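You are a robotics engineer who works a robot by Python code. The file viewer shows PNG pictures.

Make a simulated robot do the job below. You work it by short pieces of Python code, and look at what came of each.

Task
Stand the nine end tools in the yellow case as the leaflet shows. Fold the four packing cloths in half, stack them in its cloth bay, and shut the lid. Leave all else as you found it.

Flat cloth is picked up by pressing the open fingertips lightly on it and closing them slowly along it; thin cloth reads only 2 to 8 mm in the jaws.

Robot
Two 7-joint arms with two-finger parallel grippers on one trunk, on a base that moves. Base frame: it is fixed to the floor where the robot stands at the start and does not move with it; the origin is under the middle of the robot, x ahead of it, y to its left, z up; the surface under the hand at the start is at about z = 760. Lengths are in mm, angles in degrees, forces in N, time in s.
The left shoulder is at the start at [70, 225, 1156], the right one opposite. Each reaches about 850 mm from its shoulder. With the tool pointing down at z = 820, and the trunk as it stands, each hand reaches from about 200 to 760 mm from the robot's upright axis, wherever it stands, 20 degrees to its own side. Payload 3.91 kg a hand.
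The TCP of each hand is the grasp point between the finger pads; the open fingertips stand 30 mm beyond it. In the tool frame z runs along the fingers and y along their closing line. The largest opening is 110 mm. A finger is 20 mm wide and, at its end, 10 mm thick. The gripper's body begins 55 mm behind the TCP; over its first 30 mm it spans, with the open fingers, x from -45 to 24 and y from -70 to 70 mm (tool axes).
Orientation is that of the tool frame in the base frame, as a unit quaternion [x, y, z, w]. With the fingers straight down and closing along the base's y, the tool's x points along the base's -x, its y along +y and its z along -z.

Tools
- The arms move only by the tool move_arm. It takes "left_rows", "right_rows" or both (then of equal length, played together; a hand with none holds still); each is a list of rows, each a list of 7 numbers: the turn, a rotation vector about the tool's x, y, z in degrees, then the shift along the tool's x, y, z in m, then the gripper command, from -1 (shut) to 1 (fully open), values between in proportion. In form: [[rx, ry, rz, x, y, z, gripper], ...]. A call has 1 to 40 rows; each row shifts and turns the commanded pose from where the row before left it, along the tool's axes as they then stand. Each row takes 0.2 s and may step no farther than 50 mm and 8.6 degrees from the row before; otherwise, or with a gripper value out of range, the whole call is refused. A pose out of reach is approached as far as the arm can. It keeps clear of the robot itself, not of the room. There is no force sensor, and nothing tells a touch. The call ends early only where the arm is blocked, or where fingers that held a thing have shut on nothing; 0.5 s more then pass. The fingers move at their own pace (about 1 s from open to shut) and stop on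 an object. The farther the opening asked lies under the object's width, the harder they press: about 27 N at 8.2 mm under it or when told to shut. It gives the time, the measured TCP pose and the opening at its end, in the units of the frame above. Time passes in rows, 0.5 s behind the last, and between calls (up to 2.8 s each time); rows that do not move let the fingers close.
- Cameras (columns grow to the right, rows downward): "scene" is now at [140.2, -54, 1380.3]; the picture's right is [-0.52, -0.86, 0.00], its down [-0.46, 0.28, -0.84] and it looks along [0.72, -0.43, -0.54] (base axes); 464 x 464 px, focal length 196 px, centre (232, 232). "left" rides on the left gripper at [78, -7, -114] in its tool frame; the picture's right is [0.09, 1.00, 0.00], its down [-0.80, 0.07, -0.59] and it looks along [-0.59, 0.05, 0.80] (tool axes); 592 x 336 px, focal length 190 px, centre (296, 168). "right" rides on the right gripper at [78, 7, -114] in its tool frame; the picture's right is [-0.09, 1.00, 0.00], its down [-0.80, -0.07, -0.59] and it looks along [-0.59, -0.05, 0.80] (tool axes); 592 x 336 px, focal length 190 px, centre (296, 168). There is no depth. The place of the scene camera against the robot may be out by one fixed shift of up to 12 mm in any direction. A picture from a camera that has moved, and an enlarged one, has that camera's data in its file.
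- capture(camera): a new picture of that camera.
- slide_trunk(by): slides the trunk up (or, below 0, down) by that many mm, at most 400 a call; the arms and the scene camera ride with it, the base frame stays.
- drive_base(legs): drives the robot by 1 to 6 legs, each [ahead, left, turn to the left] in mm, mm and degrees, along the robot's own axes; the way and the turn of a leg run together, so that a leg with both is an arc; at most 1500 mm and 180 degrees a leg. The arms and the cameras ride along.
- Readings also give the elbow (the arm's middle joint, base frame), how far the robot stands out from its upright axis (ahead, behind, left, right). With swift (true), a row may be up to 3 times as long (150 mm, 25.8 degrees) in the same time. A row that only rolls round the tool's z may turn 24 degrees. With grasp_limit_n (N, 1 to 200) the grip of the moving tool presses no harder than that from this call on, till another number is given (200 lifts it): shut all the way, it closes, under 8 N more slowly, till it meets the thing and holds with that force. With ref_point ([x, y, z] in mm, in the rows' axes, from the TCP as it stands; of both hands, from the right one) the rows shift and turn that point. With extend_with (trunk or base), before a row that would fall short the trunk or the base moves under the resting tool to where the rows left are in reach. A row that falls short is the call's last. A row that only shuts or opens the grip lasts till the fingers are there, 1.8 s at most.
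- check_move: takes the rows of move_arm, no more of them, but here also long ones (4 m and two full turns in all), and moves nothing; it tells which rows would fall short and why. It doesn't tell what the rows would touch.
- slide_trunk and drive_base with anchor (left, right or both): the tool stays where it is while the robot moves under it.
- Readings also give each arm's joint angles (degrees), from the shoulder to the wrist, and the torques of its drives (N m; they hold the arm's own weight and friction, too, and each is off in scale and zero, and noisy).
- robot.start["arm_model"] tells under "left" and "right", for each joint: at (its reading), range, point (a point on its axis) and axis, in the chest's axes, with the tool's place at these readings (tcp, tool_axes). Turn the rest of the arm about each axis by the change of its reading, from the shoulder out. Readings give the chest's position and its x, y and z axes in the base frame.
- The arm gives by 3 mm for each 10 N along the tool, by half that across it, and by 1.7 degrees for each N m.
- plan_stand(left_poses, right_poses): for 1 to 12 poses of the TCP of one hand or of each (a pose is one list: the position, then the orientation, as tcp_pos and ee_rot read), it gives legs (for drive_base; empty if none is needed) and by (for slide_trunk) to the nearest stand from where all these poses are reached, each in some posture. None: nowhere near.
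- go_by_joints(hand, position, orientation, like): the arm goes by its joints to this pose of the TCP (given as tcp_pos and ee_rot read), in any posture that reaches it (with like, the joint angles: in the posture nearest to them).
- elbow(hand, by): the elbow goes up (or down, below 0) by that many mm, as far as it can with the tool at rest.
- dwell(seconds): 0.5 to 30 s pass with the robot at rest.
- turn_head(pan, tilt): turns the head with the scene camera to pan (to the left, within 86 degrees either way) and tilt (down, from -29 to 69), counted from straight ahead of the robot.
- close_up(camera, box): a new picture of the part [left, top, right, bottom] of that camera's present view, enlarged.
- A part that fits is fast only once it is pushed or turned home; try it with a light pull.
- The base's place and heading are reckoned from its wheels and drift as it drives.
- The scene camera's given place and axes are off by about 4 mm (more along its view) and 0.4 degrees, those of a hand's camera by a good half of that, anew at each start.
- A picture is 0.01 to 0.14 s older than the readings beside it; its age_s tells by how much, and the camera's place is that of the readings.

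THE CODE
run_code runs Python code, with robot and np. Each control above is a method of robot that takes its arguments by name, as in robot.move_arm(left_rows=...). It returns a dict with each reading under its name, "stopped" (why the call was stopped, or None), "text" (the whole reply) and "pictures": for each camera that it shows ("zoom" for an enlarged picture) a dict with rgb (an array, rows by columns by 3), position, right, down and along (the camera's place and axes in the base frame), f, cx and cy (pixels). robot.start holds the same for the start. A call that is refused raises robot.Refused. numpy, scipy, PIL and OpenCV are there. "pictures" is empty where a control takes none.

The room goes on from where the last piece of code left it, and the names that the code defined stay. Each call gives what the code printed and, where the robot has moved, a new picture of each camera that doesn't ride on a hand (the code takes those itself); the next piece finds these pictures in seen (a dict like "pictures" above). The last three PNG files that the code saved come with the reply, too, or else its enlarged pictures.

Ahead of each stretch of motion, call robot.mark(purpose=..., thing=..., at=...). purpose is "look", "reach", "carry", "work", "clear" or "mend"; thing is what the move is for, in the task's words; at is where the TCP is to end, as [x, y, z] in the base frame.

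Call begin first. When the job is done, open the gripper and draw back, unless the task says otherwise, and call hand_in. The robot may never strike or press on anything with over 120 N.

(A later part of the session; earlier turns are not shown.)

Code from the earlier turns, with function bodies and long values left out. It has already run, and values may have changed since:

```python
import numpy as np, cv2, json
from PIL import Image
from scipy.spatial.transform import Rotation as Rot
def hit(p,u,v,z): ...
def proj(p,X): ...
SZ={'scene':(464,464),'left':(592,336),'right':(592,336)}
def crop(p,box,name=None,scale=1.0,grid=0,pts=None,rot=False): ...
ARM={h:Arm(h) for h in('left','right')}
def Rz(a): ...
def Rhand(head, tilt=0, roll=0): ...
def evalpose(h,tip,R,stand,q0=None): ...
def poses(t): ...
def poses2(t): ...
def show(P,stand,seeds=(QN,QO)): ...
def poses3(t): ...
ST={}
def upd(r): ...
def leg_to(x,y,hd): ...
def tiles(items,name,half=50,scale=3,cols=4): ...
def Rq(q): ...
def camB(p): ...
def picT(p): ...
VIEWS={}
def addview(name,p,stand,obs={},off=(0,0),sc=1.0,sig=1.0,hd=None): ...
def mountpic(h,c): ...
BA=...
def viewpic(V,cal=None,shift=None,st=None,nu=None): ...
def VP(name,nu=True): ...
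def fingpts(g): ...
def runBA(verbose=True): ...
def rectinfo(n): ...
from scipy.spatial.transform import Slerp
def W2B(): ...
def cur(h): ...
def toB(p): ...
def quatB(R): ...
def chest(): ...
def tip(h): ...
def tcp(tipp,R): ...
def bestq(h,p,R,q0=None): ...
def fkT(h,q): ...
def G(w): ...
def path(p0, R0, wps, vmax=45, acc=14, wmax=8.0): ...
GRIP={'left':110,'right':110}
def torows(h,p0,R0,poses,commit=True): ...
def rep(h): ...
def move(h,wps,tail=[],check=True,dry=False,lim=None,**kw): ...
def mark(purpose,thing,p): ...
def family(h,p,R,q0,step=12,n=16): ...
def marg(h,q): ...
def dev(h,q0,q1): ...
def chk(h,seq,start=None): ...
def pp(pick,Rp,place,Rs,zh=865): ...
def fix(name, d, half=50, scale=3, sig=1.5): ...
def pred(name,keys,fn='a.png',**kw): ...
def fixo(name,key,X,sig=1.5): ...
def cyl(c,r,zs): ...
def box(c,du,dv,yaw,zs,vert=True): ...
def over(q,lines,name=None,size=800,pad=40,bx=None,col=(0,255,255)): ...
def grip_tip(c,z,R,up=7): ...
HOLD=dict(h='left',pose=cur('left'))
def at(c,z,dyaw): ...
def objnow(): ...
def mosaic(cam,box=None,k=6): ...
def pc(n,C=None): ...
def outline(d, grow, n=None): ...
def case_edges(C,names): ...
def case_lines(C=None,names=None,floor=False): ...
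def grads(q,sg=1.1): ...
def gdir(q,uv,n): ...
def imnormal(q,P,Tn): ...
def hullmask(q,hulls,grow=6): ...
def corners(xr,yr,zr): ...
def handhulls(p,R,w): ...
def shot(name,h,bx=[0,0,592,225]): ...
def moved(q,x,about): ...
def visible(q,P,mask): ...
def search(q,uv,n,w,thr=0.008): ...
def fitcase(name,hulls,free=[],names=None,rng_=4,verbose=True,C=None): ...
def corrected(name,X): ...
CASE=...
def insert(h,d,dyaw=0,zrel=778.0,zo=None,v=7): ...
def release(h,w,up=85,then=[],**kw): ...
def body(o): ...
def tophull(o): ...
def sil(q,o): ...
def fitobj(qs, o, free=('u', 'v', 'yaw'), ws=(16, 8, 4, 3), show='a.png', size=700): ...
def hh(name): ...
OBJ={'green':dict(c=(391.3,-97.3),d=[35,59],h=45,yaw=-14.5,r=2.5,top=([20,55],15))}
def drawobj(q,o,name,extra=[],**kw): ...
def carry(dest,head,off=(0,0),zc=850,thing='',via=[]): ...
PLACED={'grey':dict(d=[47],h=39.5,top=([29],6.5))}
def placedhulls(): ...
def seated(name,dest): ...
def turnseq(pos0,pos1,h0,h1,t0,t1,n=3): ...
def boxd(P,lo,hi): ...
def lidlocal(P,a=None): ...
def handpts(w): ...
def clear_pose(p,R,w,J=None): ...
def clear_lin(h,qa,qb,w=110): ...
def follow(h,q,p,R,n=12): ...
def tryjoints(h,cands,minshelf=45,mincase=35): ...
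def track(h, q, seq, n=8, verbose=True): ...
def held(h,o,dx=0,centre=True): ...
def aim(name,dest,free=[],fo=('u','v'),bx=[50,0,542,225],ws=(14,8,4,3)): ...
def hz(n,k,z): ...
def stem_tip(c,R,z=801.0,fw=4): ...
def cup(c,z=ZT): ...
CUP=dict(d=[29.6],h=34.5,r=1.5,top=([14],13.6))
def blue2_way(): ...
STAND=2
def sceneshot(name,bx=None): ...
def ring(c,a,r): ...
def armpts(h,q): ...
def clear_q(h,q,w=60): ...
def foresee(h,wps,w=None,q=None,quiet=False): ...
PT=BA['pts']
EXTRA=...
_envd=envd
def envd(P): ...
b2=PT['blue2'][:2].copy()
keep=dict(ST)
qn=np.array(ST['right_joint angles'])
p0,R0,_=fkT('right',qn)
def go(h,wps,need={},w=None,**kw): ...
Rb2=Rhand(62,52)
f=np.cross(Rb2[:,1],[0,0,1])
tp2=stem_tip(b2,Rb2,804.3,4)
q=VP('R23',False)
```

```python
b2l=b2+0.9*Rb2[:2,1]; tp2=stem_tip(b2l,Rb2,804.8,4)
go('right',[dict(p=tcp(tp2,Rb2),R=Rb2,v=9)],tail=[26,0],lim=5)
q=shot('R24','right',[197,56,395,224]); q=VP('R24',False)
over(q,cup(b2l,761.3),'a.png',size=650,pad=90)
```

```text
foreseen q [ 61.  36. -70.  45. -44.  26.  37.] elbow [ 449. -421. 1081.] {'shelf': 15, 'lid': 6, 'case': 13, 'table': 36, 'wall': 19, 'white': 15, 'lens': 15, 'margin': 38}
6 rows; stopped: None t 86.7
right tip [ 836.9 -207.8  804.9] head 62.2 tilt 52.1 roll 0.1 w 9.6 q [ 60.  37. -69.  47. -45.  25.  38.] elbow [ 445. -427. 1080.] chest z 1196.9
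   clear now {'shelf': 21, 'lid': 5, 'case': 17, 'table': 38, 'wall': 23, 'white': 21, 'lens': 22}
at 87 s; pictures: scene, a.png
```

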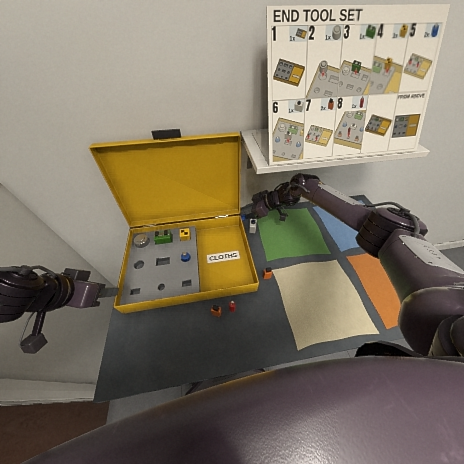

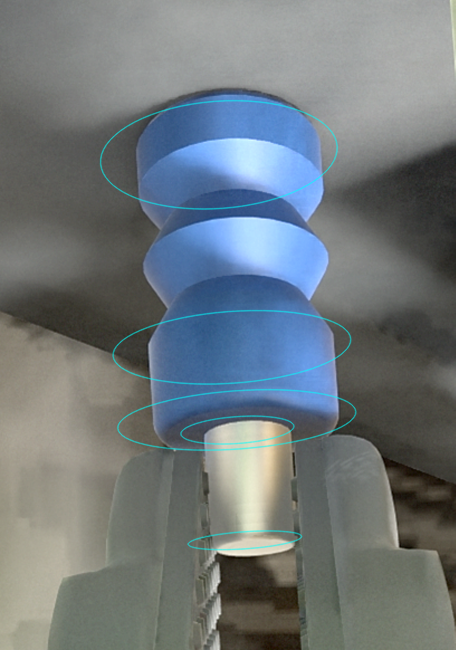

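```python
held('right',dict(CUP,c=b2l,z=761.0),dx=-2.0)
c=pc('blueL')+[1.0,0.3]; dy=56-HOLD['hd']; mark('carry','second blue end tool',at(c,778,dy)['p'])
wps=[dict(**at((831,-232),770,0),r=12,v=16),dict(**at((818,-292),774,0),r=25),dict(**at((700,-300),780,0),r=40),dict(**at((640,-250),846,-3),r=35),dict(**at((612,-20),850,dy),r=80),dict(**at(c,842,dy),r=25),dict(**at(c,810,dy),v=18)]
go('right',wps,w=10,vmax=40,acc=11)
m,m2=aim('R25','blueL',fo=())
q=moved(VP('R25',False),*VIEWS['R25']['fit']); a=over(q,cup(m['c'],m['z'])+case_lines(CASE,['blueL']),size=650,pad=50)
shot('L25','left',[148,56,444,225]); ql,_=fitcase('L25',placedhulls()+[body(dict(CUP,c=m['c'],z=m['z'],d=[34],h=50))],rng_=5)
b_=over(ql,cup(m['c'],m['z'])+case_lines(CASE,['blueL']),size=650,pad=50)
Image.fromarray(np.hstack([a[:640],b_[:640]])).save('a.png')
```

```text
off centre in the jaws -1.13
foreseen q [ 50.   9. -72.  82. -27. -35.  63.] elbow [ 446. -286. 1010.] {'shelf': 10, 'lid': 5, 'case': 20, 'table': 39, 'wall': 23, 'white': 19, 'lens': 22, 'margin': 24}
24 rows; stopped: None t 92.5
right tip [657.  194.2 853.4] head 56.2 tilt 52.0 roll 0.1 w 10.3 q [ 51.   9. -73.  82. -27. -34.  64.] elbow [ 449. -288. 1015.] chest z 1196.9
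   clear now {'shelf': 147, 'lid': 139, 'case': 37, 'table': 86, 'wall': 210, 'white': 288, 'lens': 290}
R25 n 178 149 med px 0.4171114488967823 camera really at [-0.5  -0.46 -0.03 -0.27  0.3   0.27] {}
by the grip [652.7 188.5 809.4] yaw 56.45
pocket [651.2 187.6] offset by grip [-1.5 -0.9] by outline [-1.5 -0.9]
L25 n 300 300 med px 0.017179530878992103 camera really at [-0.2  -0.27 -0.04 -0.07 -0.   -0.11] {}
at 93 s; pictures: scene, b.png, a.png
```

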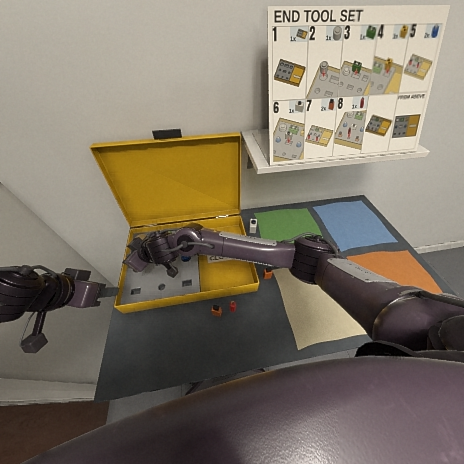

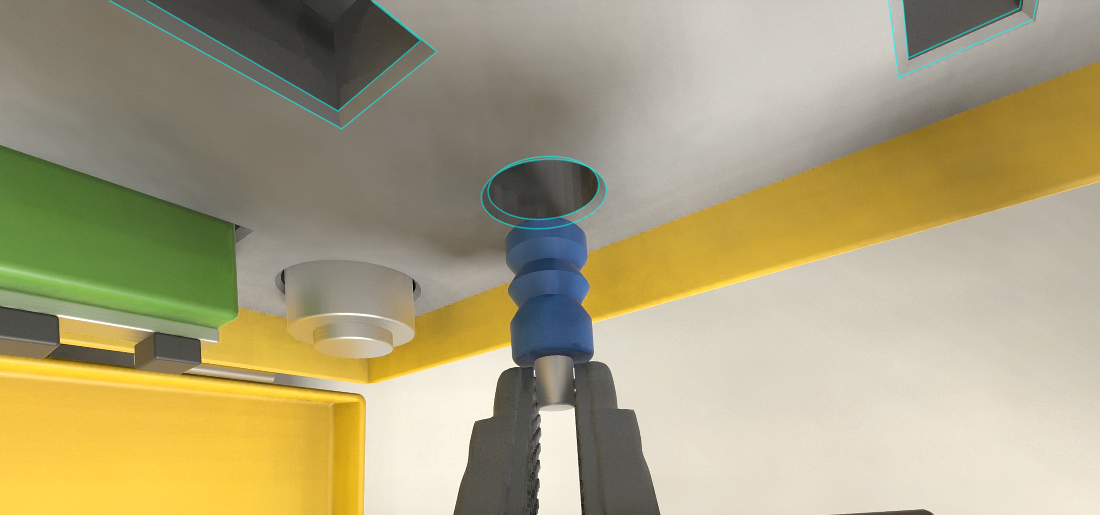

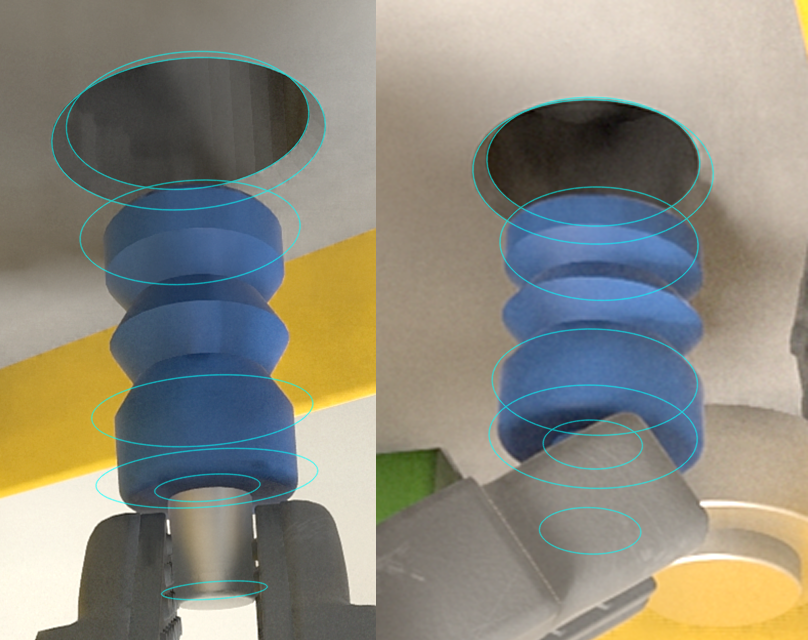

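```python
insert('right',(-1.7,-1.8),zo=810.3,zrel=777.8)
shot('R26','right',[148,56,444,225]); a=over(VP('R26',False),case_lines(CASE,['blueL']),size=650,pad=130)
shot('L26','left',[148,56,444,225]); b_=over(VP('L26',False),cup(pc('blueL'),777.4)[1:]+case_lines(CASE,['blueL']),size=650,pad=50)
n=min(len(a),len(b_)); Image.fromarray(np.hstack([a[:n],b_[:n]])).save('a.png')
```

```text
5 rows; stopped: None t 93.9
right tip [655.2 192.5 821.1] head 56.2 tilt 52.0 roll 0.1 w 10.3 q [ 49.   9. -76.  79. -22. -32.  61.] elbow [ 442. -288. 1006.] chest z 1196.9
at 94 s; pictures: scene, a.png
```

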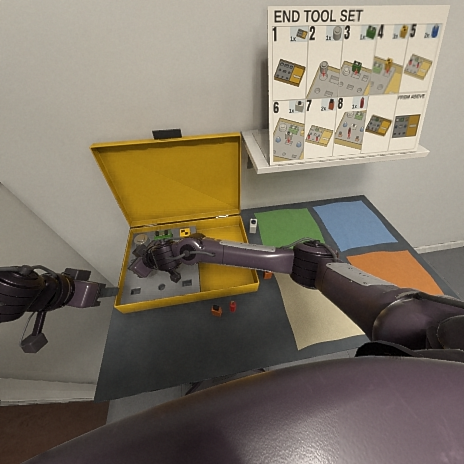

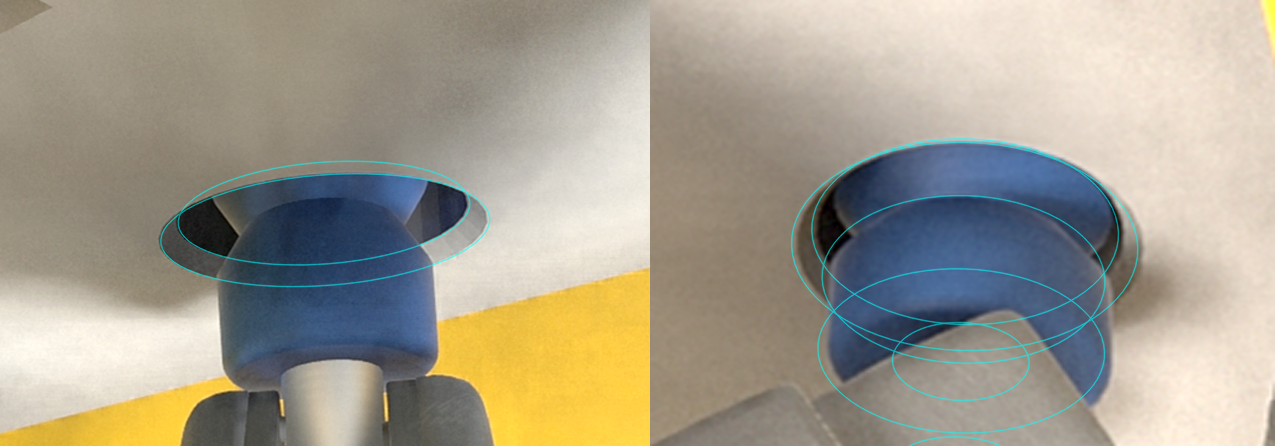

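```python
PLACED['blueL']=dict(CUP)
ow=OBJ['white']; Rwh=Rhand(ow['yaw'],33); tp=grip_tip(ow['c'],790,Rwh,7); fw_=np.cross(Rwh[:,1],[0,0,1])
p0,R0=cur('right'); ex=EXTRA; EXTRA={}
way=[dict(p=tcp([640,150,872],Rhand(45,44)),R=Rhand(45,44),r=30,w=42),dict(p=tcp([665,-150,858],Rhand(-5,34)),R=Rhand(-5,34),r=50),dict(p=tcp(tp-45*fw_+[0,0,50],Rwh),R=Rwh,r=15),dict(p=tcp(tp-16*fw_+[0,0,32],Rwh),v=20)]
q,c=foresee('right',[dict(p=p0+[0,0,28])]+way+[dict(p=tcp(tp,Rwh))],w=42)
if c['shelf']>=8 and c['case']>=3:
    mark('reach','white end tool',tcp(tp,Rwh)); release('right',26,then=way)
    print(clear_q('right',np.array(ST['right_joint angles']),42))
    shot('R27','right',[98,0,494,225]); m=fitobj([(VP('R27',False),hh('R27'))],ow,free=('u','v','yaw'),size=500); crop(VP('R27'),[0,0,2400,1350],'b.png',0.4)
```

```text
foreseen q [ 33.  32. -35.  84. -48. -65.  98.] elbow [ 380. -412.  989.] {'shelf': 33, 'lid': 31, 'case': 5, 'table': 24, 'wall': 108, 'margin': 1}
18 rows; stopped: None t 98.4
right tip [ 755.6 -243.9  822.3] head -14.7 tilt 33.1 roll -0.3 w 42.5 q [ 26.  26. -21.  92. -54. -75.  94.] elbow [ 357. -393.  960.] chest z 1196.5
{'shelf': 37, 'lid': 40, 'case': 13, 'table': 57, 'wall': 128}
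fit [ 768.8 -245.5] {'yaw': np.float64(-15.53), 'd': array([43. , 24.8]), 'h': np.float64(40.72), 'z': np.float64(760.6)} n 93 med px 0.60
at 98 s; pictures: scene, a.png, b.png
```

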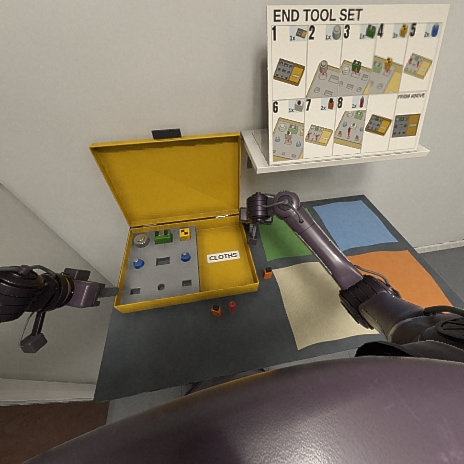

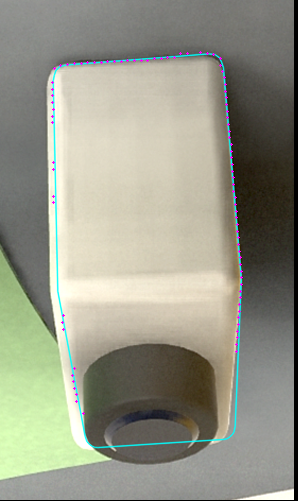

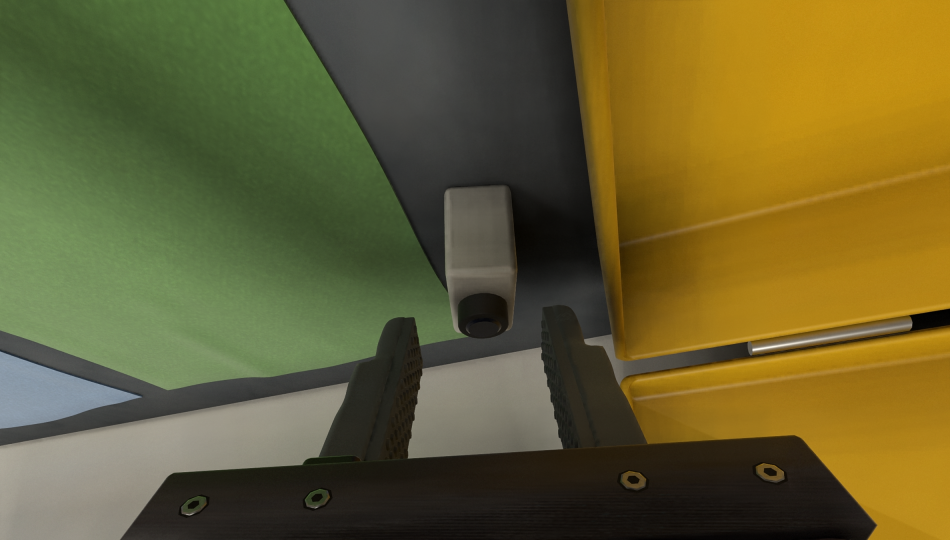

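```python
ow=dict(ow,c=np.array([768.7,-245.9]),yaw=-15.3,d=[43.4,25.4]); Rwh=Rhand(-15.3,33); tp=grip_tip(ow['c'],789.5,Rwh,7)
go('right',[dict(p=tcp(tp,Rwh),R=Rwh,v=13,w=40)],tail=[40,0],lim=12,w=40,need={'case':2})
shot('R28','right',[197,56,395,224]); m=fitobj([(VP('R28',False),hh('R28'))],ow,free=('u','v','d1'),size=500)
```

```text
foreseen q [ 30.  29. -30.  85. -44. -68.  91.] elbow [ 369. -404.  974.] {'shelf': 39, 'lid': 32, 'case': 6, 'table': 23, 'wall': 109, 'margin': 32}
6 rows; stopped: None t 101.1
right tip [ 772.4 -246.7  790.2] head -15.3 tilt 32.9 roll 0.1 w 25.4 q [ 29.  29. -30.  86. -44. -69.  91.] elbow [ 367. -404.  972.] chest z 1196.5
   clear now {'shelf': 52, 'lid': 39, 'case': 12, 'table': 25, 'wall': 113}
fit [ 769. -246.] {'yaw': np.float64(-15.3), 'd': array([43.4, 25.7]), 'h': np.float64(40.72), 'z': np.float64(760.6)} n 88 med px 0.19
at 101 s; pictures: scene, a.png
```

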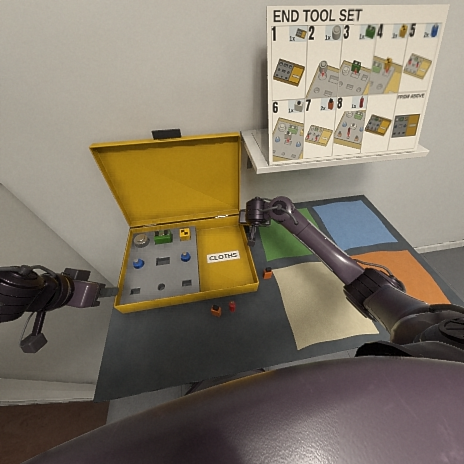

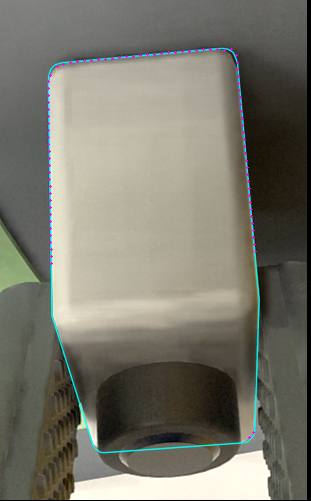

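```python
held('right',m)
c=pc('white')+[0.7,0.3]; dy=90-HOLD['hd']; mark('carry','white end tool',at(c,778,dy)['p'])
wps=[dict(**at((762,-246),780,0),r=12,v=18),dict(**at((680,-240),842,8),r=30),dict(**at((640,-60),850,60),r=70),dict(**at(c,845,dy),r=25),dict(**at(c,810,dy),v=18)]
go('right',wps,w=26,vmax=40,acc=11)
m,m2=aim('R29','white',fo=('u','v'))
shot('L29','left',[148,56,444,225]); ql,_=fitcase('L29',placedhulls()+[body(dict(m,d=[50,32],h=50))],rng_=3)
m3=fitobj([(ql,[corrected('R29',x) for x in hh('R29')]+hh('L29'))],m,free=('u','v'),size=450,show='c.png'); print(pc('white')-m3['c'])
```

```text
off centre in the jaws -0.27
foreseen q [  35.  -22.  -27.   68.   83. -112. -131.] elbow [ 370. -143.  981.] {'shelf': 36, 'lid': 39, 'case': 13, 'table': 28, 'wall': 114, 'margin': -47}
20 rows; stopped: None t 106.8
right tip [651.7 112.3 838.9] head 90.0 tilt 33.0 roll 0.2 w 25.4 q [ 69.  10. -76.  67. -62.  -4.  53.] elbow [ 492. -289. 1093.] chest z 1196.2
   clear now {'shelf': 61, 'lid': 113, 'case': 38, 'table': 75, 'wall': 182}
R29 n 222 215 med px 0.45663644038294826 camera really at [ 0.15 -0.63  0.04 -0.19 -0.05  0.24] {}
by the grip [651.7 108.  809.3] yaw 90.23
fit [651.3 108.8] {'yaw': np.float64(90.23), 'd': array([43.4, 25.7]), 'h': np.float64(40.72), 'z': np.float64(809.31)} n 87 med px 0.44
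pocket [651.2 107.9] offset by grip [-0.5 -0.1] by outline [-0.1 -0.9]
L29 n 263 261 med px 0.015661730051429755 camera really at [-0.2  -0.17 -0.11 -0.08 -0.03 -0.13] {}
fit [651.1 109.6] {'yaw': np.float64(90.23), 'd': array([43.4, 25.7]), 'h': np.float64(40.72), 'z': np.float64(809.31)} n 43 med px 0.04
[ 0.1 -1.7]
at 107 s; pictures: scene, a.png, b.png, c.png
```

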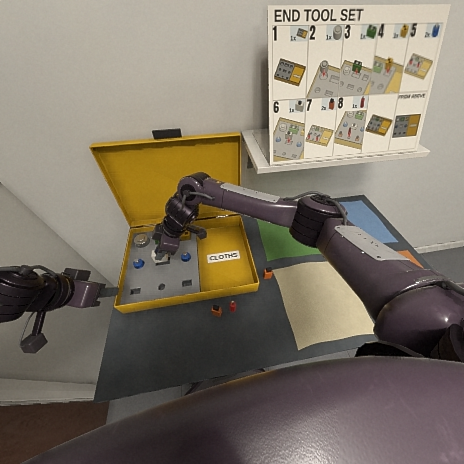

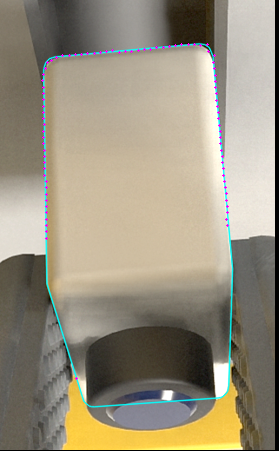

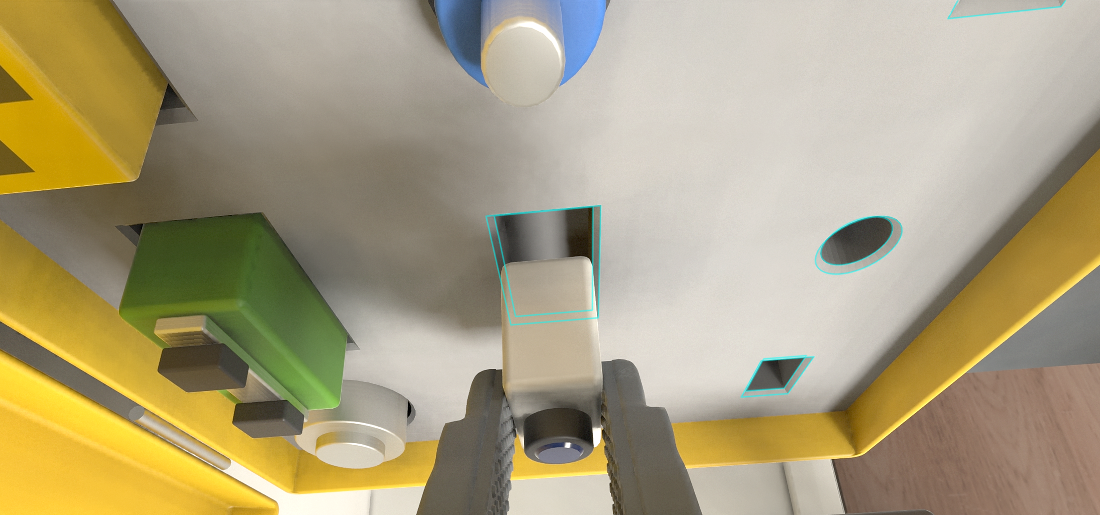

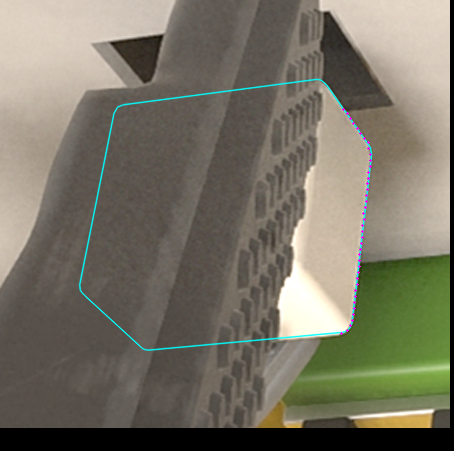

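```python
insert('right',(0,-1.4),dyaw=-0.2,zo=809.8,zrel=777.8)
seated('R30','white')
OR=dict(d=[15.5,25.5],h=42,r=1.5,top=([12,18],13),z=760.6)
OBJ['or2']=fitobj([(VP('R11'),hh('R11')),(VP('L2'),[]),(VP('R2'),[]),(VP('S21'),[])],dict(OR,c=PT['or2'][:2],yaw=0),free=('u','v','yaw','d0','d1','h'),size=300,show='b.png')
OBJ['or1']=fitobj([(VP('L3'),hh('L3')),(VP('S2'),[]),(VP('R2'),[]),(VP('R0'),[])],dict(OR,c=PT['or1'][:2],yaw=-27),free=('u','v','yaw','d0','d1','h'),size=300,show='c.png')
```

```text
5 rows; stopped: None t 108.0
right tip [651.9 110.9 807. ] head 90.0 tilt 32.9 roll 0.2 w 25.4 q [ 66.   9. -78.  64. -59.  -4.  50.] elbow [ 488. -285. 1080.] chest z 1196.2
R30 n 263 251 med px 0.4088261853881672 camera really at [ 0.38 -1.12  1.55 -0.26  0.03  0.26] {}
[652.  106.  778.9] [651.2 107.9] [19.94, -2.34, 7.96, 3.53, 0.96, 0.36, 0.0]
fit [ 549.2 -242.7] {'yaw': np.float64(0.31), 'd': array([16.4, 25.9]), 'h': np.float64(39.61), 'z': np.float64(760.6)} n 408 med px 0.40
fit [455.9 -56. ] {'yaw': np.float64(-26.87), 'd': array([16. , 25.7]), 'h': np.float64(40.36), 'z': np.float64(760.6)} n 386 med px 0.33
at 108 s; pictures: scene, a.png, b.png, c.png
```

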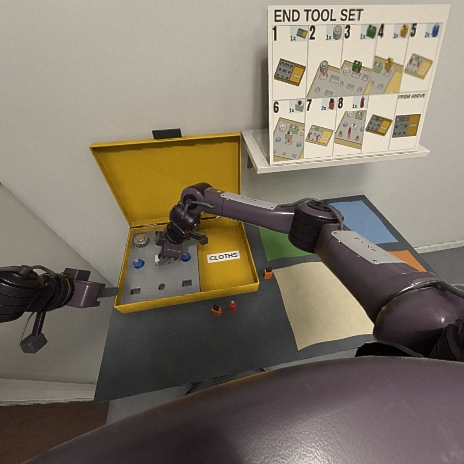

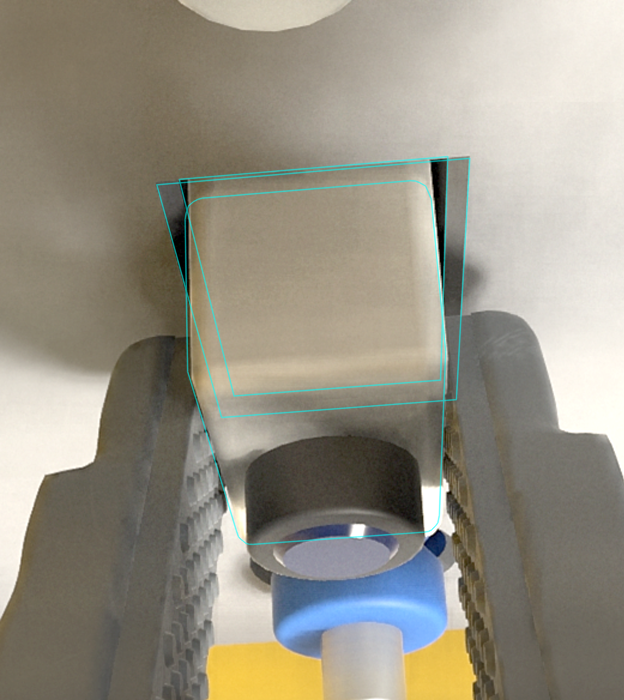

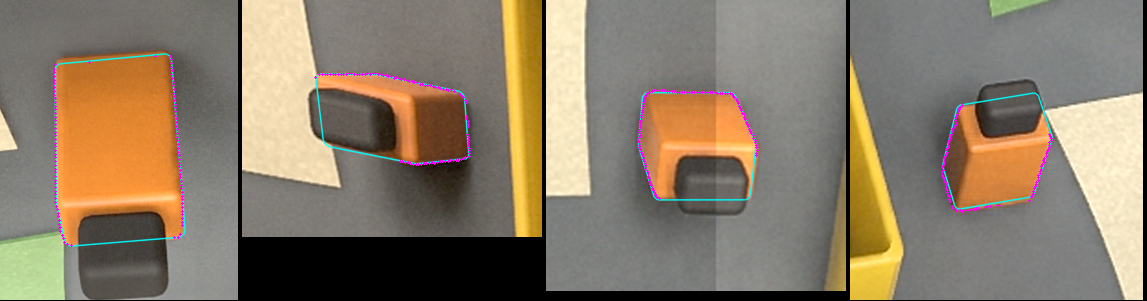

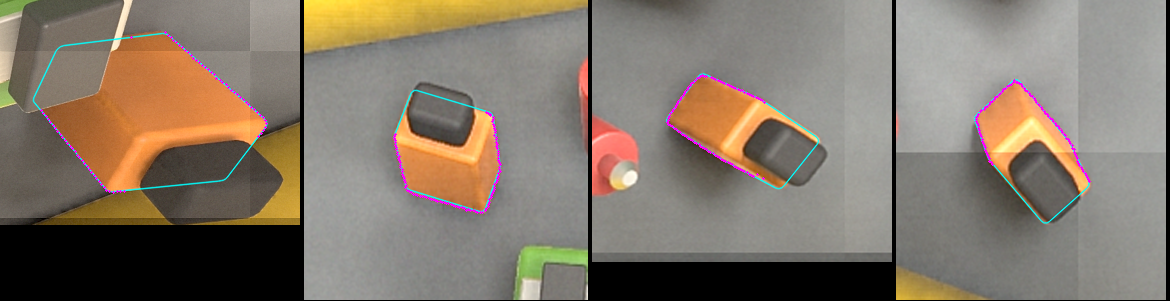

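```python
PLACED['white']=dict(d=[25.7,43.4],h=40.7,top=([21],9))
oo=dict(OBJ['or2'],d=[16.1,25.7],h=40.2); Ro=Rhand(90+oo['yaw'],18); tp=grip_tip(oo['c'],786.5,Ro,6)
p0,R0=cur('right')
way=[dict(p=tcp([635,85,862],Rhand(90,30)),R=Rhand(90,30),r=30,w=34),dict(p=tcp([tp[0]+3,tp[1]+10,862],Ro),R=Ro,r=35),dict(p=tcp([tp[0],tp[1],828],Ro),v=22)]
q,c=foresee('right',[dict(p=p0+[0,0,28])]+way+[dict(p=tcp(tp,Ro))],w=34)
if c['shelf']>=8 and c['case']>=3:
    mark('reach','orange end tool',tcp(tp,Ro)); release('right',34,then=way)
    shot('R31','right',[148,0,444,225]); m=fitobj([(VP('R31',False),hh('R31'))],oo,free=('u','v','yaw'),size=450)
```

```text
foreseen q [ 56.  66. -74. 109. -66.  -5.  42.] elbow [ 353. -531. 1124.] {'shelf': 29, 'lid': 98, 'case': 10, 'table': 22, 'wall': 179, 'margin': 7}
16 rows; stopped: None t 112.6
right tip [ 548.  -239.9  827.5] head 90.1 tilt 18.2 roll -0.3 w 33.6 q [ 64.  68. -77. 115. -70.  -1.  48.] elbow [ 351. -541. 1144.] chest z 1195.5
fit [ 548.8 -242.2] {'yaw': np.float64(-0.71), 'd': array([16.1, 25.7]), 'h': np.float64(40.2), 'z': np.float64(760.6)} n 76 med px 0.72
at 113 s; pictures: scene, a.png
```

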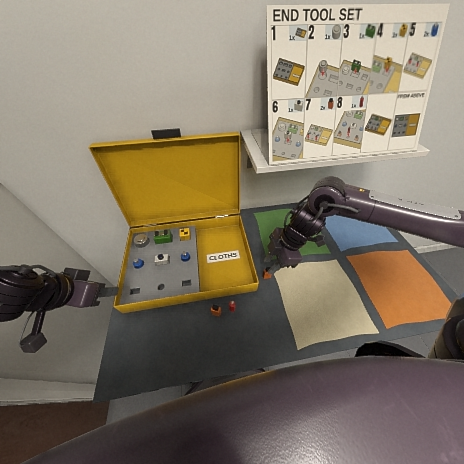

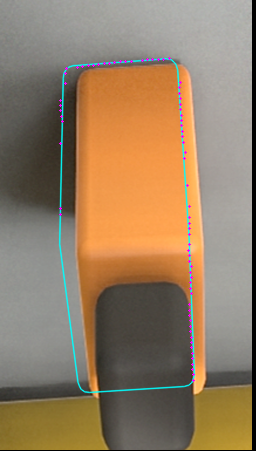

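```python
m=fitobj([(VP('R31',False),hh('R31'))],dict(oo,c=oo['c']+[-2.2,0.6]),free=('u','v','yaw'),size=450,show='b.png')
oo=dict(m,yaw=0.2); Ro=Rhand(90.2,18); tp=grip_tip(oo['c'],786.5,Ro,6)
go('right',[dict(p=tcp(tp,Ro),R=Ro,v=15,w=32)],tail=[32,0],lim=12,w=32)
shot('R32','right',[197,56,395,224]); m=fitobj([(VP('R32',False),hh('R32'))],oo,free=('u','v'),size=450)
```

```text
fit [ 546.8 -242.2] {'yaw': np.float64(0.36), 'd': array([16.1, 25.7]), 'h': np.float64(40.2), 'z': np.float64(760.6)} n 104 med px 0.71
foreseen q [ 60.  66. -80. 110. -65.  -4.  43.] elbow [ 356. -533. 1131.] {'shelf': 75, 'lid': 200, 'case': 33, 'table': 22, 'wall': 284, 'margin': 15}
6 rows; stopped: None t 115.3
right tip [ 546.7 -240.9  786.8] head 90.1 tilt 18.0 roll 0.2 w 15.4 q [ 60.  67. -79. 111. -65.  -4.  44.] elbow [ 354. -536. 1130.] chest z 1195.5
   clear now {'shelf': 77, 'lid': 203, 'case': 34, 'table': 24, 'wall': 287}
fit [ 546.2 -242.1] {'yaw': np.float64(0.2), 'd': array([16.1, 25.7]), 'h': np.float64(40.2), 'z': np.float64(760.6)} n 67 med px 0.03
at 115 s; pictures: scene, b.png, a.png
```

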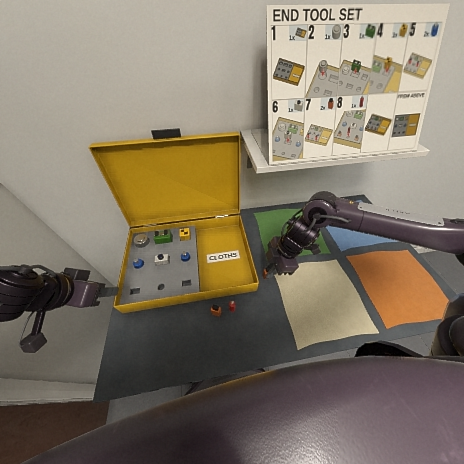

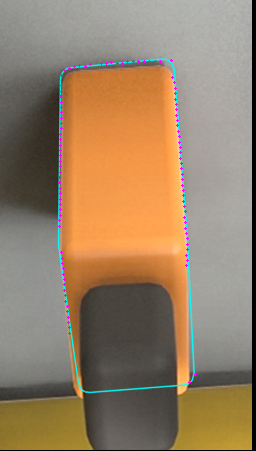

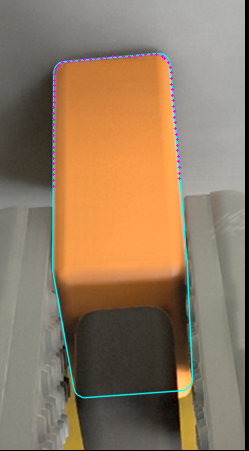

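```python
held('right',m,dx=0.4)
carry('orR',90,(0.0,0.0),zc=846,thing='orange end tool')
m,m2=aim('R33','orR',free=[('orL',0),('orL',1),('red',0)],fo=('u','v'))
```

```text
off centre in the jaws 0.40
13 rows; stopped: None t 119.1
right tip [553.7  29.1 835.2] head 90.1 tilt 18.0 roll 0.3 w 15.4 q [ 79.  21. -91.  97. -68.  -8.  78.] elbow [ 499. -344. 1139.] chest z 1196.3
R33 n 53 51 med px 0.04024580328644515 camera really at [ 1.29  0.07  0.17 -0.32 -0.05 -0.08] {('orL', 0): 0.14, ('orL', 1): -0.2, ('red', 0): 0.0}
{'grey': [50.23], 'green': [38.12, 62.07], 'yellow': [38.44, 38.14], 'blueL': [32.15], 'white': [28.09, 46.06], 'blueR': [32.15], 'orL': [18.14, 27.8], 'red': [20.0], 'orR': [18.14, 27.8]} 96.9 79.7
by the grip [555.   28.  809.1] yaw 0.05
fit [554.5  27.7] {'yaw': np.float64(0.05), 'd': array([16.1, 25.7]), 'h': np.float64(40.2), 'z': np.float64(809.12)} n 67 med px 0.41
pocket [554.3  28.2] offset by grip [-0.7  0.2] by outline [-0.2  0.5]
at 119 s; pictures: scene, a.png, b.png
```

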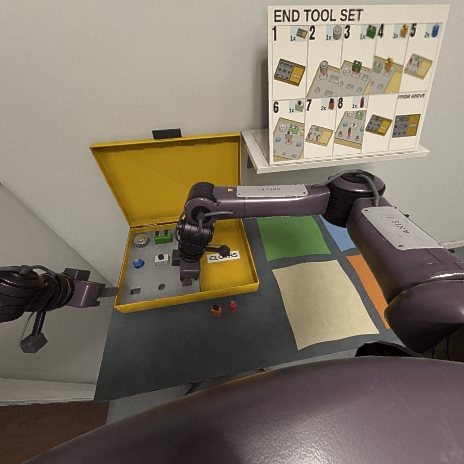

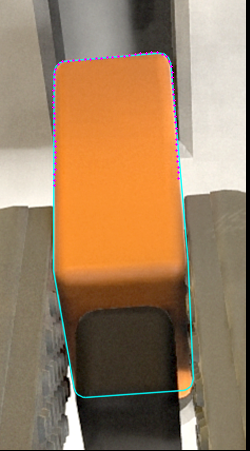

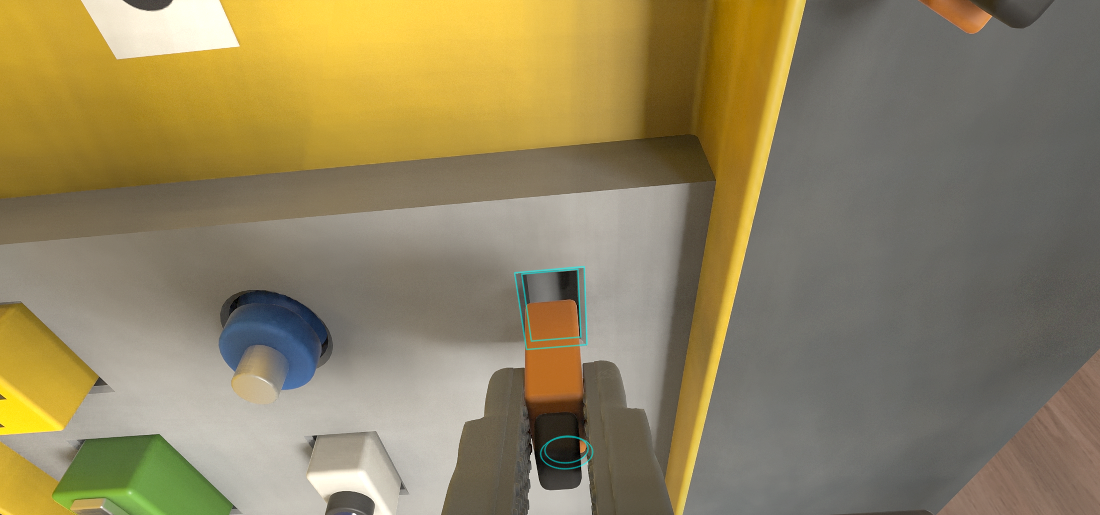

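```python
def sideview(dest,m,cam='scene',name='tmp',size=500):
    VIEWS.pop(name,None)
    p=robot.capture(camera=cam)['pictures'][cam]; p['cam']=cam; addview(name,p,STAND); uv=proj(VP(name),np.r_[pc(dest),805]); VIEWS.pop(name)
    W,H=SZ[cam]; r_=22 if cam=='scene' else 40; bx=[int(max(0,uv[0]-r_)),int(max(0,uv[1]-r_)),int(min(W,uv[0]+r_)),int(min(H,uv[1]+r_))]
    addview(name,mosaic(cam,bx),STAND); q=VP(name); Hh=sil(q,m); P=np.array([hit(q,u,v,780) for u,v in np.vstack([Hh,Hh[:1]])])
    im=over(q,[P]+case_lines(CASE,[dest]),size=size,pad=25); return cv2.copyMakeBorder(im,0,size+2-im.shape[0],0,4,cv2.BORDER_CONSTANT)
Image.fromarray(np.hstack([sideview('orR',m2),sideview('orR',m2,'left')])).save('a.png')
```

```text
at 119 s; pictures: a.png
```

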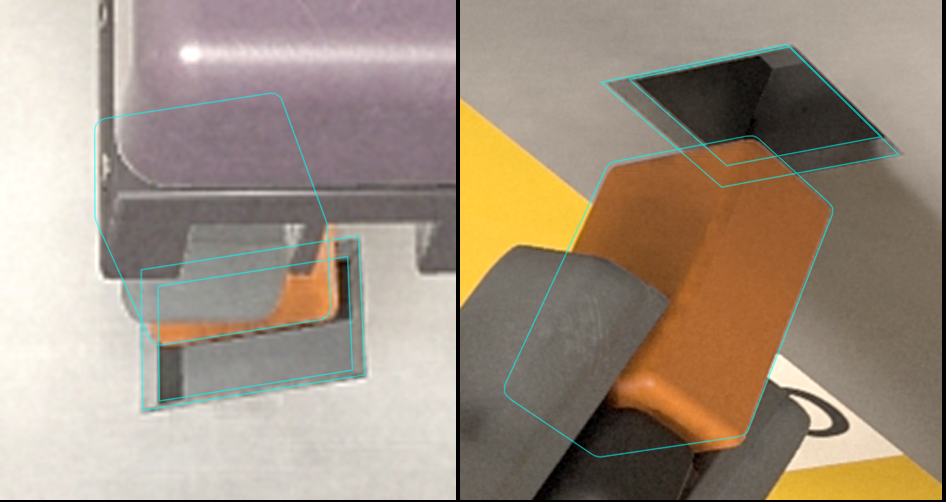

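```python
insert('right',(-0.2,0.8),zo=809.9,zrel=777.8)
seated('R34','orR')
OBJ['red']=fitobj([(VP('L3'),[]),(VP('L7'),hh('L7')),(VP('S2'),[]),(VP('R2'),[]),(VP('R0'),[])],dict(c=PT['redtop'][:2],d=[17.5],h=50,r=1.5,top=([8],15),z=760.6),free=('u','v','d0','h'),size=300,show='b.png')
print(PT['redtop'])
up=[((554,29,865),Rhand(90,18))]
o1=OBJ['or1']; rd=OBJ['red']
for t in(10,18):
    print('R or1',t,chk('right',up+pp(o1['c'],Rhand(63,t),pc('orL'),Rhand(90,t),872))[:160])
    print('R red',t,chk('right',up+pp(rd['c'],Rhand(60,t),pc('red'),Rhand(75,t),872))[:160])
    print('L or1',t,chk('left',pp(o1['c'],Rhand(-117,t),pc('orL'),Rhand(-90,t),872))[:160])
    print('L or1b',t,chk('left',pp(o1['c'],Rhand(-27,t),pc('orL'),Rhand(0,t),872))[:160])
    print('L red',t,chk('left',pp(rd['c'],Rhand(-70,t),pc('red'),Rhand(-60,t),872))[:160])
```

```text
5 rows; stopped: None t 120.4
right tip [553.5  29.7 803.2] head 90.1 tilt 18.0 roll 0.3 w 15.4 q [ 76.  20. -93.  94. -65. -10.  75.] elbow [ 496. -341. 1124.] chest z 1196.3
R34 n 97 97 med px 0.026989968379685814 camera really at [ 1.19 -1.04  1.49 -0.26 -0.06  0.29] {}
[554.6  27.6 778.4] [554.3  28.2] [17.31, -0.91, 8.75, 2.16, 0.63, 0.06, -0.04]
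fit [ 459.9 -105.7] {'d': array([17.8]), 'h': np.float64(47.49), 'z': np.float64(760.6)} n 520 med px 0.45
[ 459.6 -105.9  824.4]
R or1 10 every row is in reach
R red 10 every row is in reach
L or1 10 left hand would fall short: row 1, 2, 3, 4 (row 1: the arm would meet the other arm; short by 62.0 mm and 21.0 degrees; another posture of the arm reaches the l
L or1b 10 every row is in reach
L red 10 left hand would fall short: row 1, 2, 3, 4, 5, 6 (row 1: the arm would meet the other arm; short by 74.0 mm and 11.0 degrees; another posture of the arm reaches
R or1 18 every row is in reach
R red 18 every row is in reach
L or1 18 left hand would fall short: row 1, 2, 3, 4 (row 1: the arm would meet the other arm; short by 54.0 mm and 19.0 degrees; another posture of the arm reaches the l
L or1b 18 every row is in reach
L red 18 left hand would fall short: row 4, 5, 6 (row 4: the arm would meet the other arm; short by 209.0 mm and 9.0 degrees; another posture of the arm reaches the last
at 120 s; pictures: scene, a.png, b.png
```

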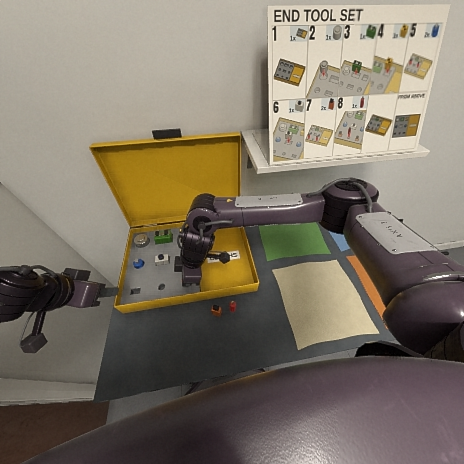

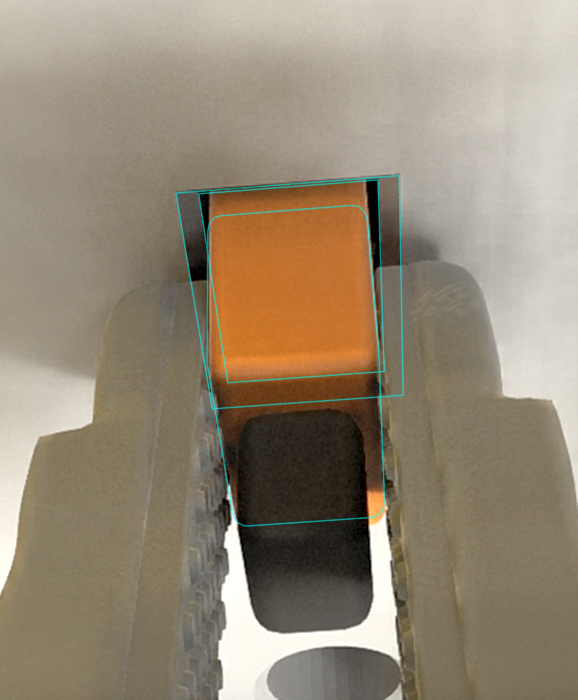

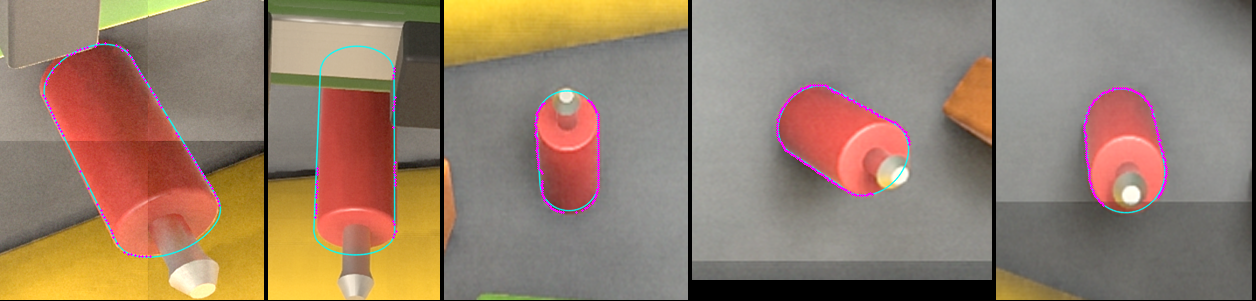

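```python
PLACED['orR']=dict(d=[16,25.7],h=40.2,top=([12,18],14))
Rwt=Rhand(30,3); p0,R0=cur('right')
way=[dict(p=tcp([545,10,866],Rhand(88,17)),R=Rhand(88,17),r=25,w=46),dict(p=tcp([470,-340,875],Rwt),R=Rwt)]
q,c=foresee('right',[dict(p=p0+[0,0,28])]+way,w=34)
mark('clear','orange end tool',way[-1]['p']); release('right',26,then=way)
o1=dict(OBJ['or1'],d=[15.8,25.7],h=40.5); Ro=Rhand(o1['yaw'],14); tp=grip_tip(o1['c'],786,Ro,6)
mark('reach','second orange end tool',tcp(tp,Ro))
go('left',[dict(p=tcp([tp[0]+3,tp[1]+10,868],Ro),R=Ro,r=35,w=42),dict(p=tcp([tp[0],tp[1],830],Ro),v=22)])
shot('L35','left',[148,0,444,225]); m=fitobj([(VP('L35',False),hh('L35'))],o1,free=('u','v','yaw'),size=450,ws=(20,12,6,3))
```

```text
foreseen q [ 80.  86. -87. 134. -83.  -6. 113.] elbow [ 279. -570. 1192.] {'shelf': 97, 'lid': 194, 'case': 8, 'table': 45, 'wall': 277, 'margin': 1}
15 rows; stopped: None t 124.9
right tip [ 469.1 -340.   875.5] head 30.1 tilt 3.3 roll -0.2 w 46.3 q [ 92.  86. -99. 136. -82.  -6. 114.] elbow [ 278. -573. 1195.] chest z 1196.3
foreseen q [ 82.  15. -99. 118. -79. -26. 160.] elbow [ 455.  254. 1150.] {'shelf': 255, 'lid': 286, 'case': 24, 'table': 67, 'wall': 61, 'margin': 1}
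11 rows; stopped: None t 128.2
left tip [457.7 -57.  829.4] head -26.7 tilt 14.2 roll 0.1 w 41.8 q [  91.   13. -107.  121.  -71.  -22.  164.] elbow [ 461.  242. 1194.] chest z 1195.8
   clear now {'shelf': 262, 'lid': 315, 'case': 27, 'table': 67, 'wall': 277}
fit [454.8 -56.2] {'yaw': np.float64(-25.05), 'd': array([15.8, 25.7]), 'h': np.float64(40.5), 'z': np.float64(760.6)} n 123 med px 0.77
at 128 s; pictures: scene, a.png
```

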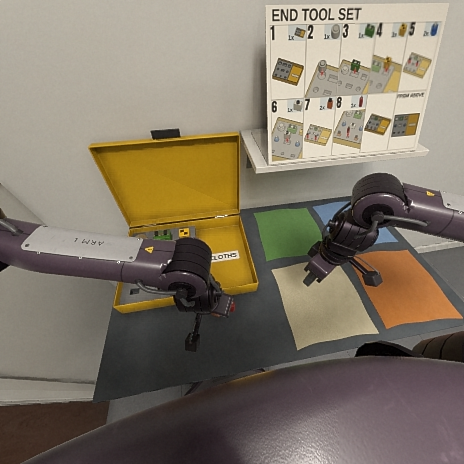

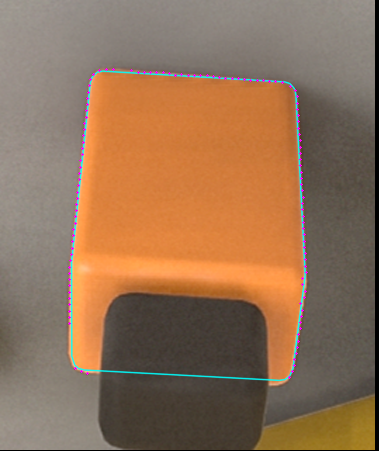

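```python
o1=dict(m,yaw=-26.3); Ro=Rhand(-26.3,14); tp=grip_tip(o1['c'],786,Ro,6)
go('left',[dict(p=tcp(tp,Ro),R=Ro,v=15,w=40)],tail=[40,0],lim=12,w=40)
shot('L36','left',[197,56,395,224]); m=fitobj([(VP('L36',False),hh('L36'))],o1,free=('u','v'),size=400,show='c.png')
if 23<ST['left_width']<27:
    held('left',m)
    carry('orL',0,(0.0,0.0),zc=848,thing='second orange end tool')
    m,m2=aim('L37','orL',fo=('u','v'))
```

```text
foreseen q [  86.   12. -112.  116.  -66.  -26.  159.] elbow [ 462.  238. 1168.] {'shelf': 255, 'lid': 303, 'case': 25, 'table': 23, 'wall': 278, 'margin': 9}
6 rows; stopped: None t 131.0
left tip [455.7 -55.9 786.2] head -26.2 tilt 13.8 roll -0.3 w 25.4 q [  86.   12. -112.  116.  -66.  -27.  159.] elbow [ 461.  241. 1169.] chest z 1197.8
   clear now {'shelf': 257, 'lid': 306, 'case': 31, 'table': 24, 'wall': 279}
fit [454.4 -55.8] {'yaw': np.float64(-26.3), 'd': array([15.8, 25.7]), 'h': np.float64(40.5), 'z': np.float64(760.6)} n 65 med px 0.50
off centre in the jaws -0.30
12 rows; stopped: None t 133.9
left tip [556.2 187.6 837.2] head -0.0 tilt 14.1 roll -0.3 w 25.4 q [  98.   55. -114.  118.  -64.  -16.  145.] elbow [ 335.  419. 1214.] chest z 1195.7
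L37 n 139 137 med px 0.5284611030052921 camera really at [-0.57 -0.09 -0.2  -0.14  0.04 -0.05] {}
by the grip [554.5 187.2 811.4] yaw -0.08
fit [555.  187.3] {'yaw': np.float64(-0.08), 'd': array([15.8, 25.7]), 'h': np.float64(40.5), 'z': np.float64(811.43)} n 65 med px 0.47
pocket [554.3 187.6] offset by grip [-0.2  0.4] by outline [-0.7  0.3]
at 134 s; pictures: scene, c.png, a.png, b.png
```

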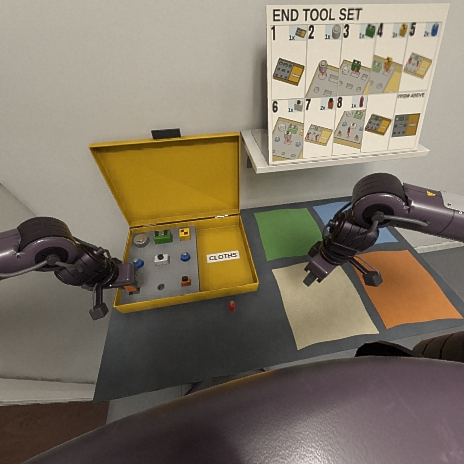

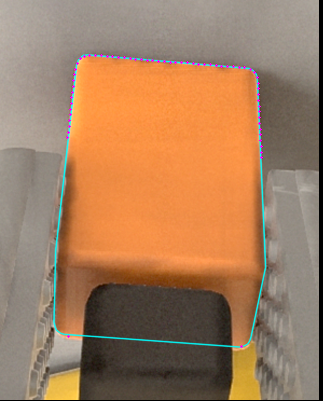

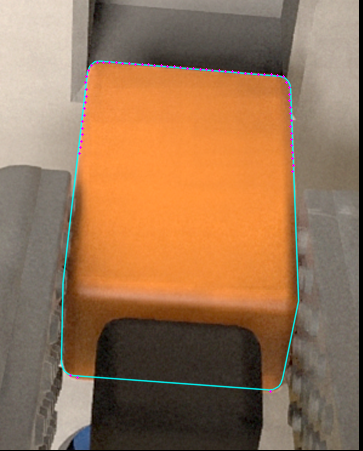

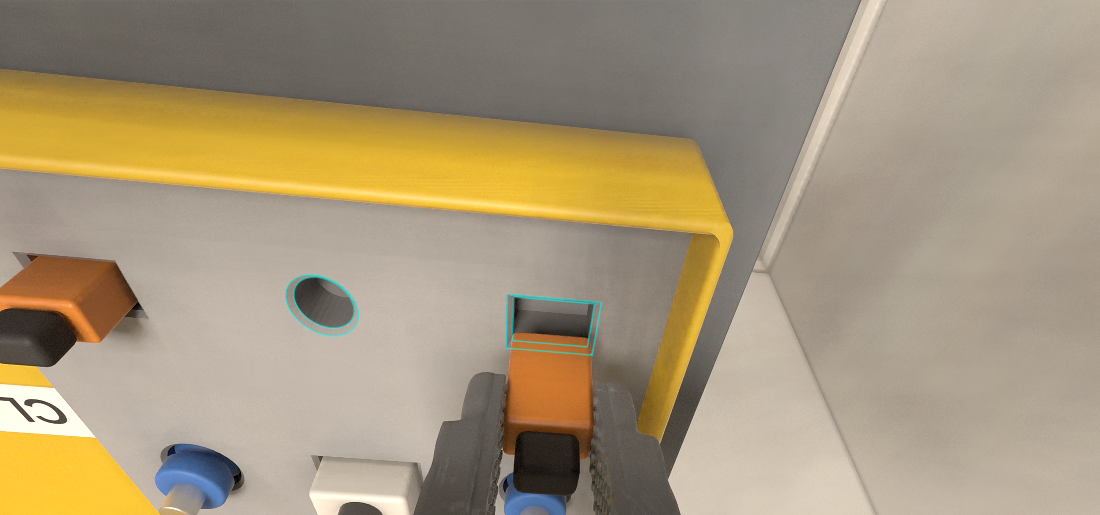

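```python
insert('left',(-0.6,0.3),zo=m['z'],zrel=777.8)
seated('L38','orL')
print(chk('left',[((556,188,865),Rhand(0,14))]+pp(rd['c'],Rhand(-55,12),pc('red'),Rhand(-40,12),875)))
```

```text
5 rows; stopped: None t 135.3
left tip [555.3 187.6 803.1] head -0.1 tilt 14.0 roll -0.3 w 25.4 q [  93.   54. -116.  115.  -59.  -19.  142.] elbow [ 341.  415. 1199.] chest z 1195.7
L38 n 108 104 med px 0.2529760006376933 camera really at [ 0.37 -0.85 -0.18 -0.   -0.03 -0.2 ] {}
[554.6 186.6 777.3] [554.3 187.6] [15.08, 0.81, 7.59, 1.98, 0.39, -0.41, 0.02]
every row is in reach
at 135 s; pictures: scene, a.png
```

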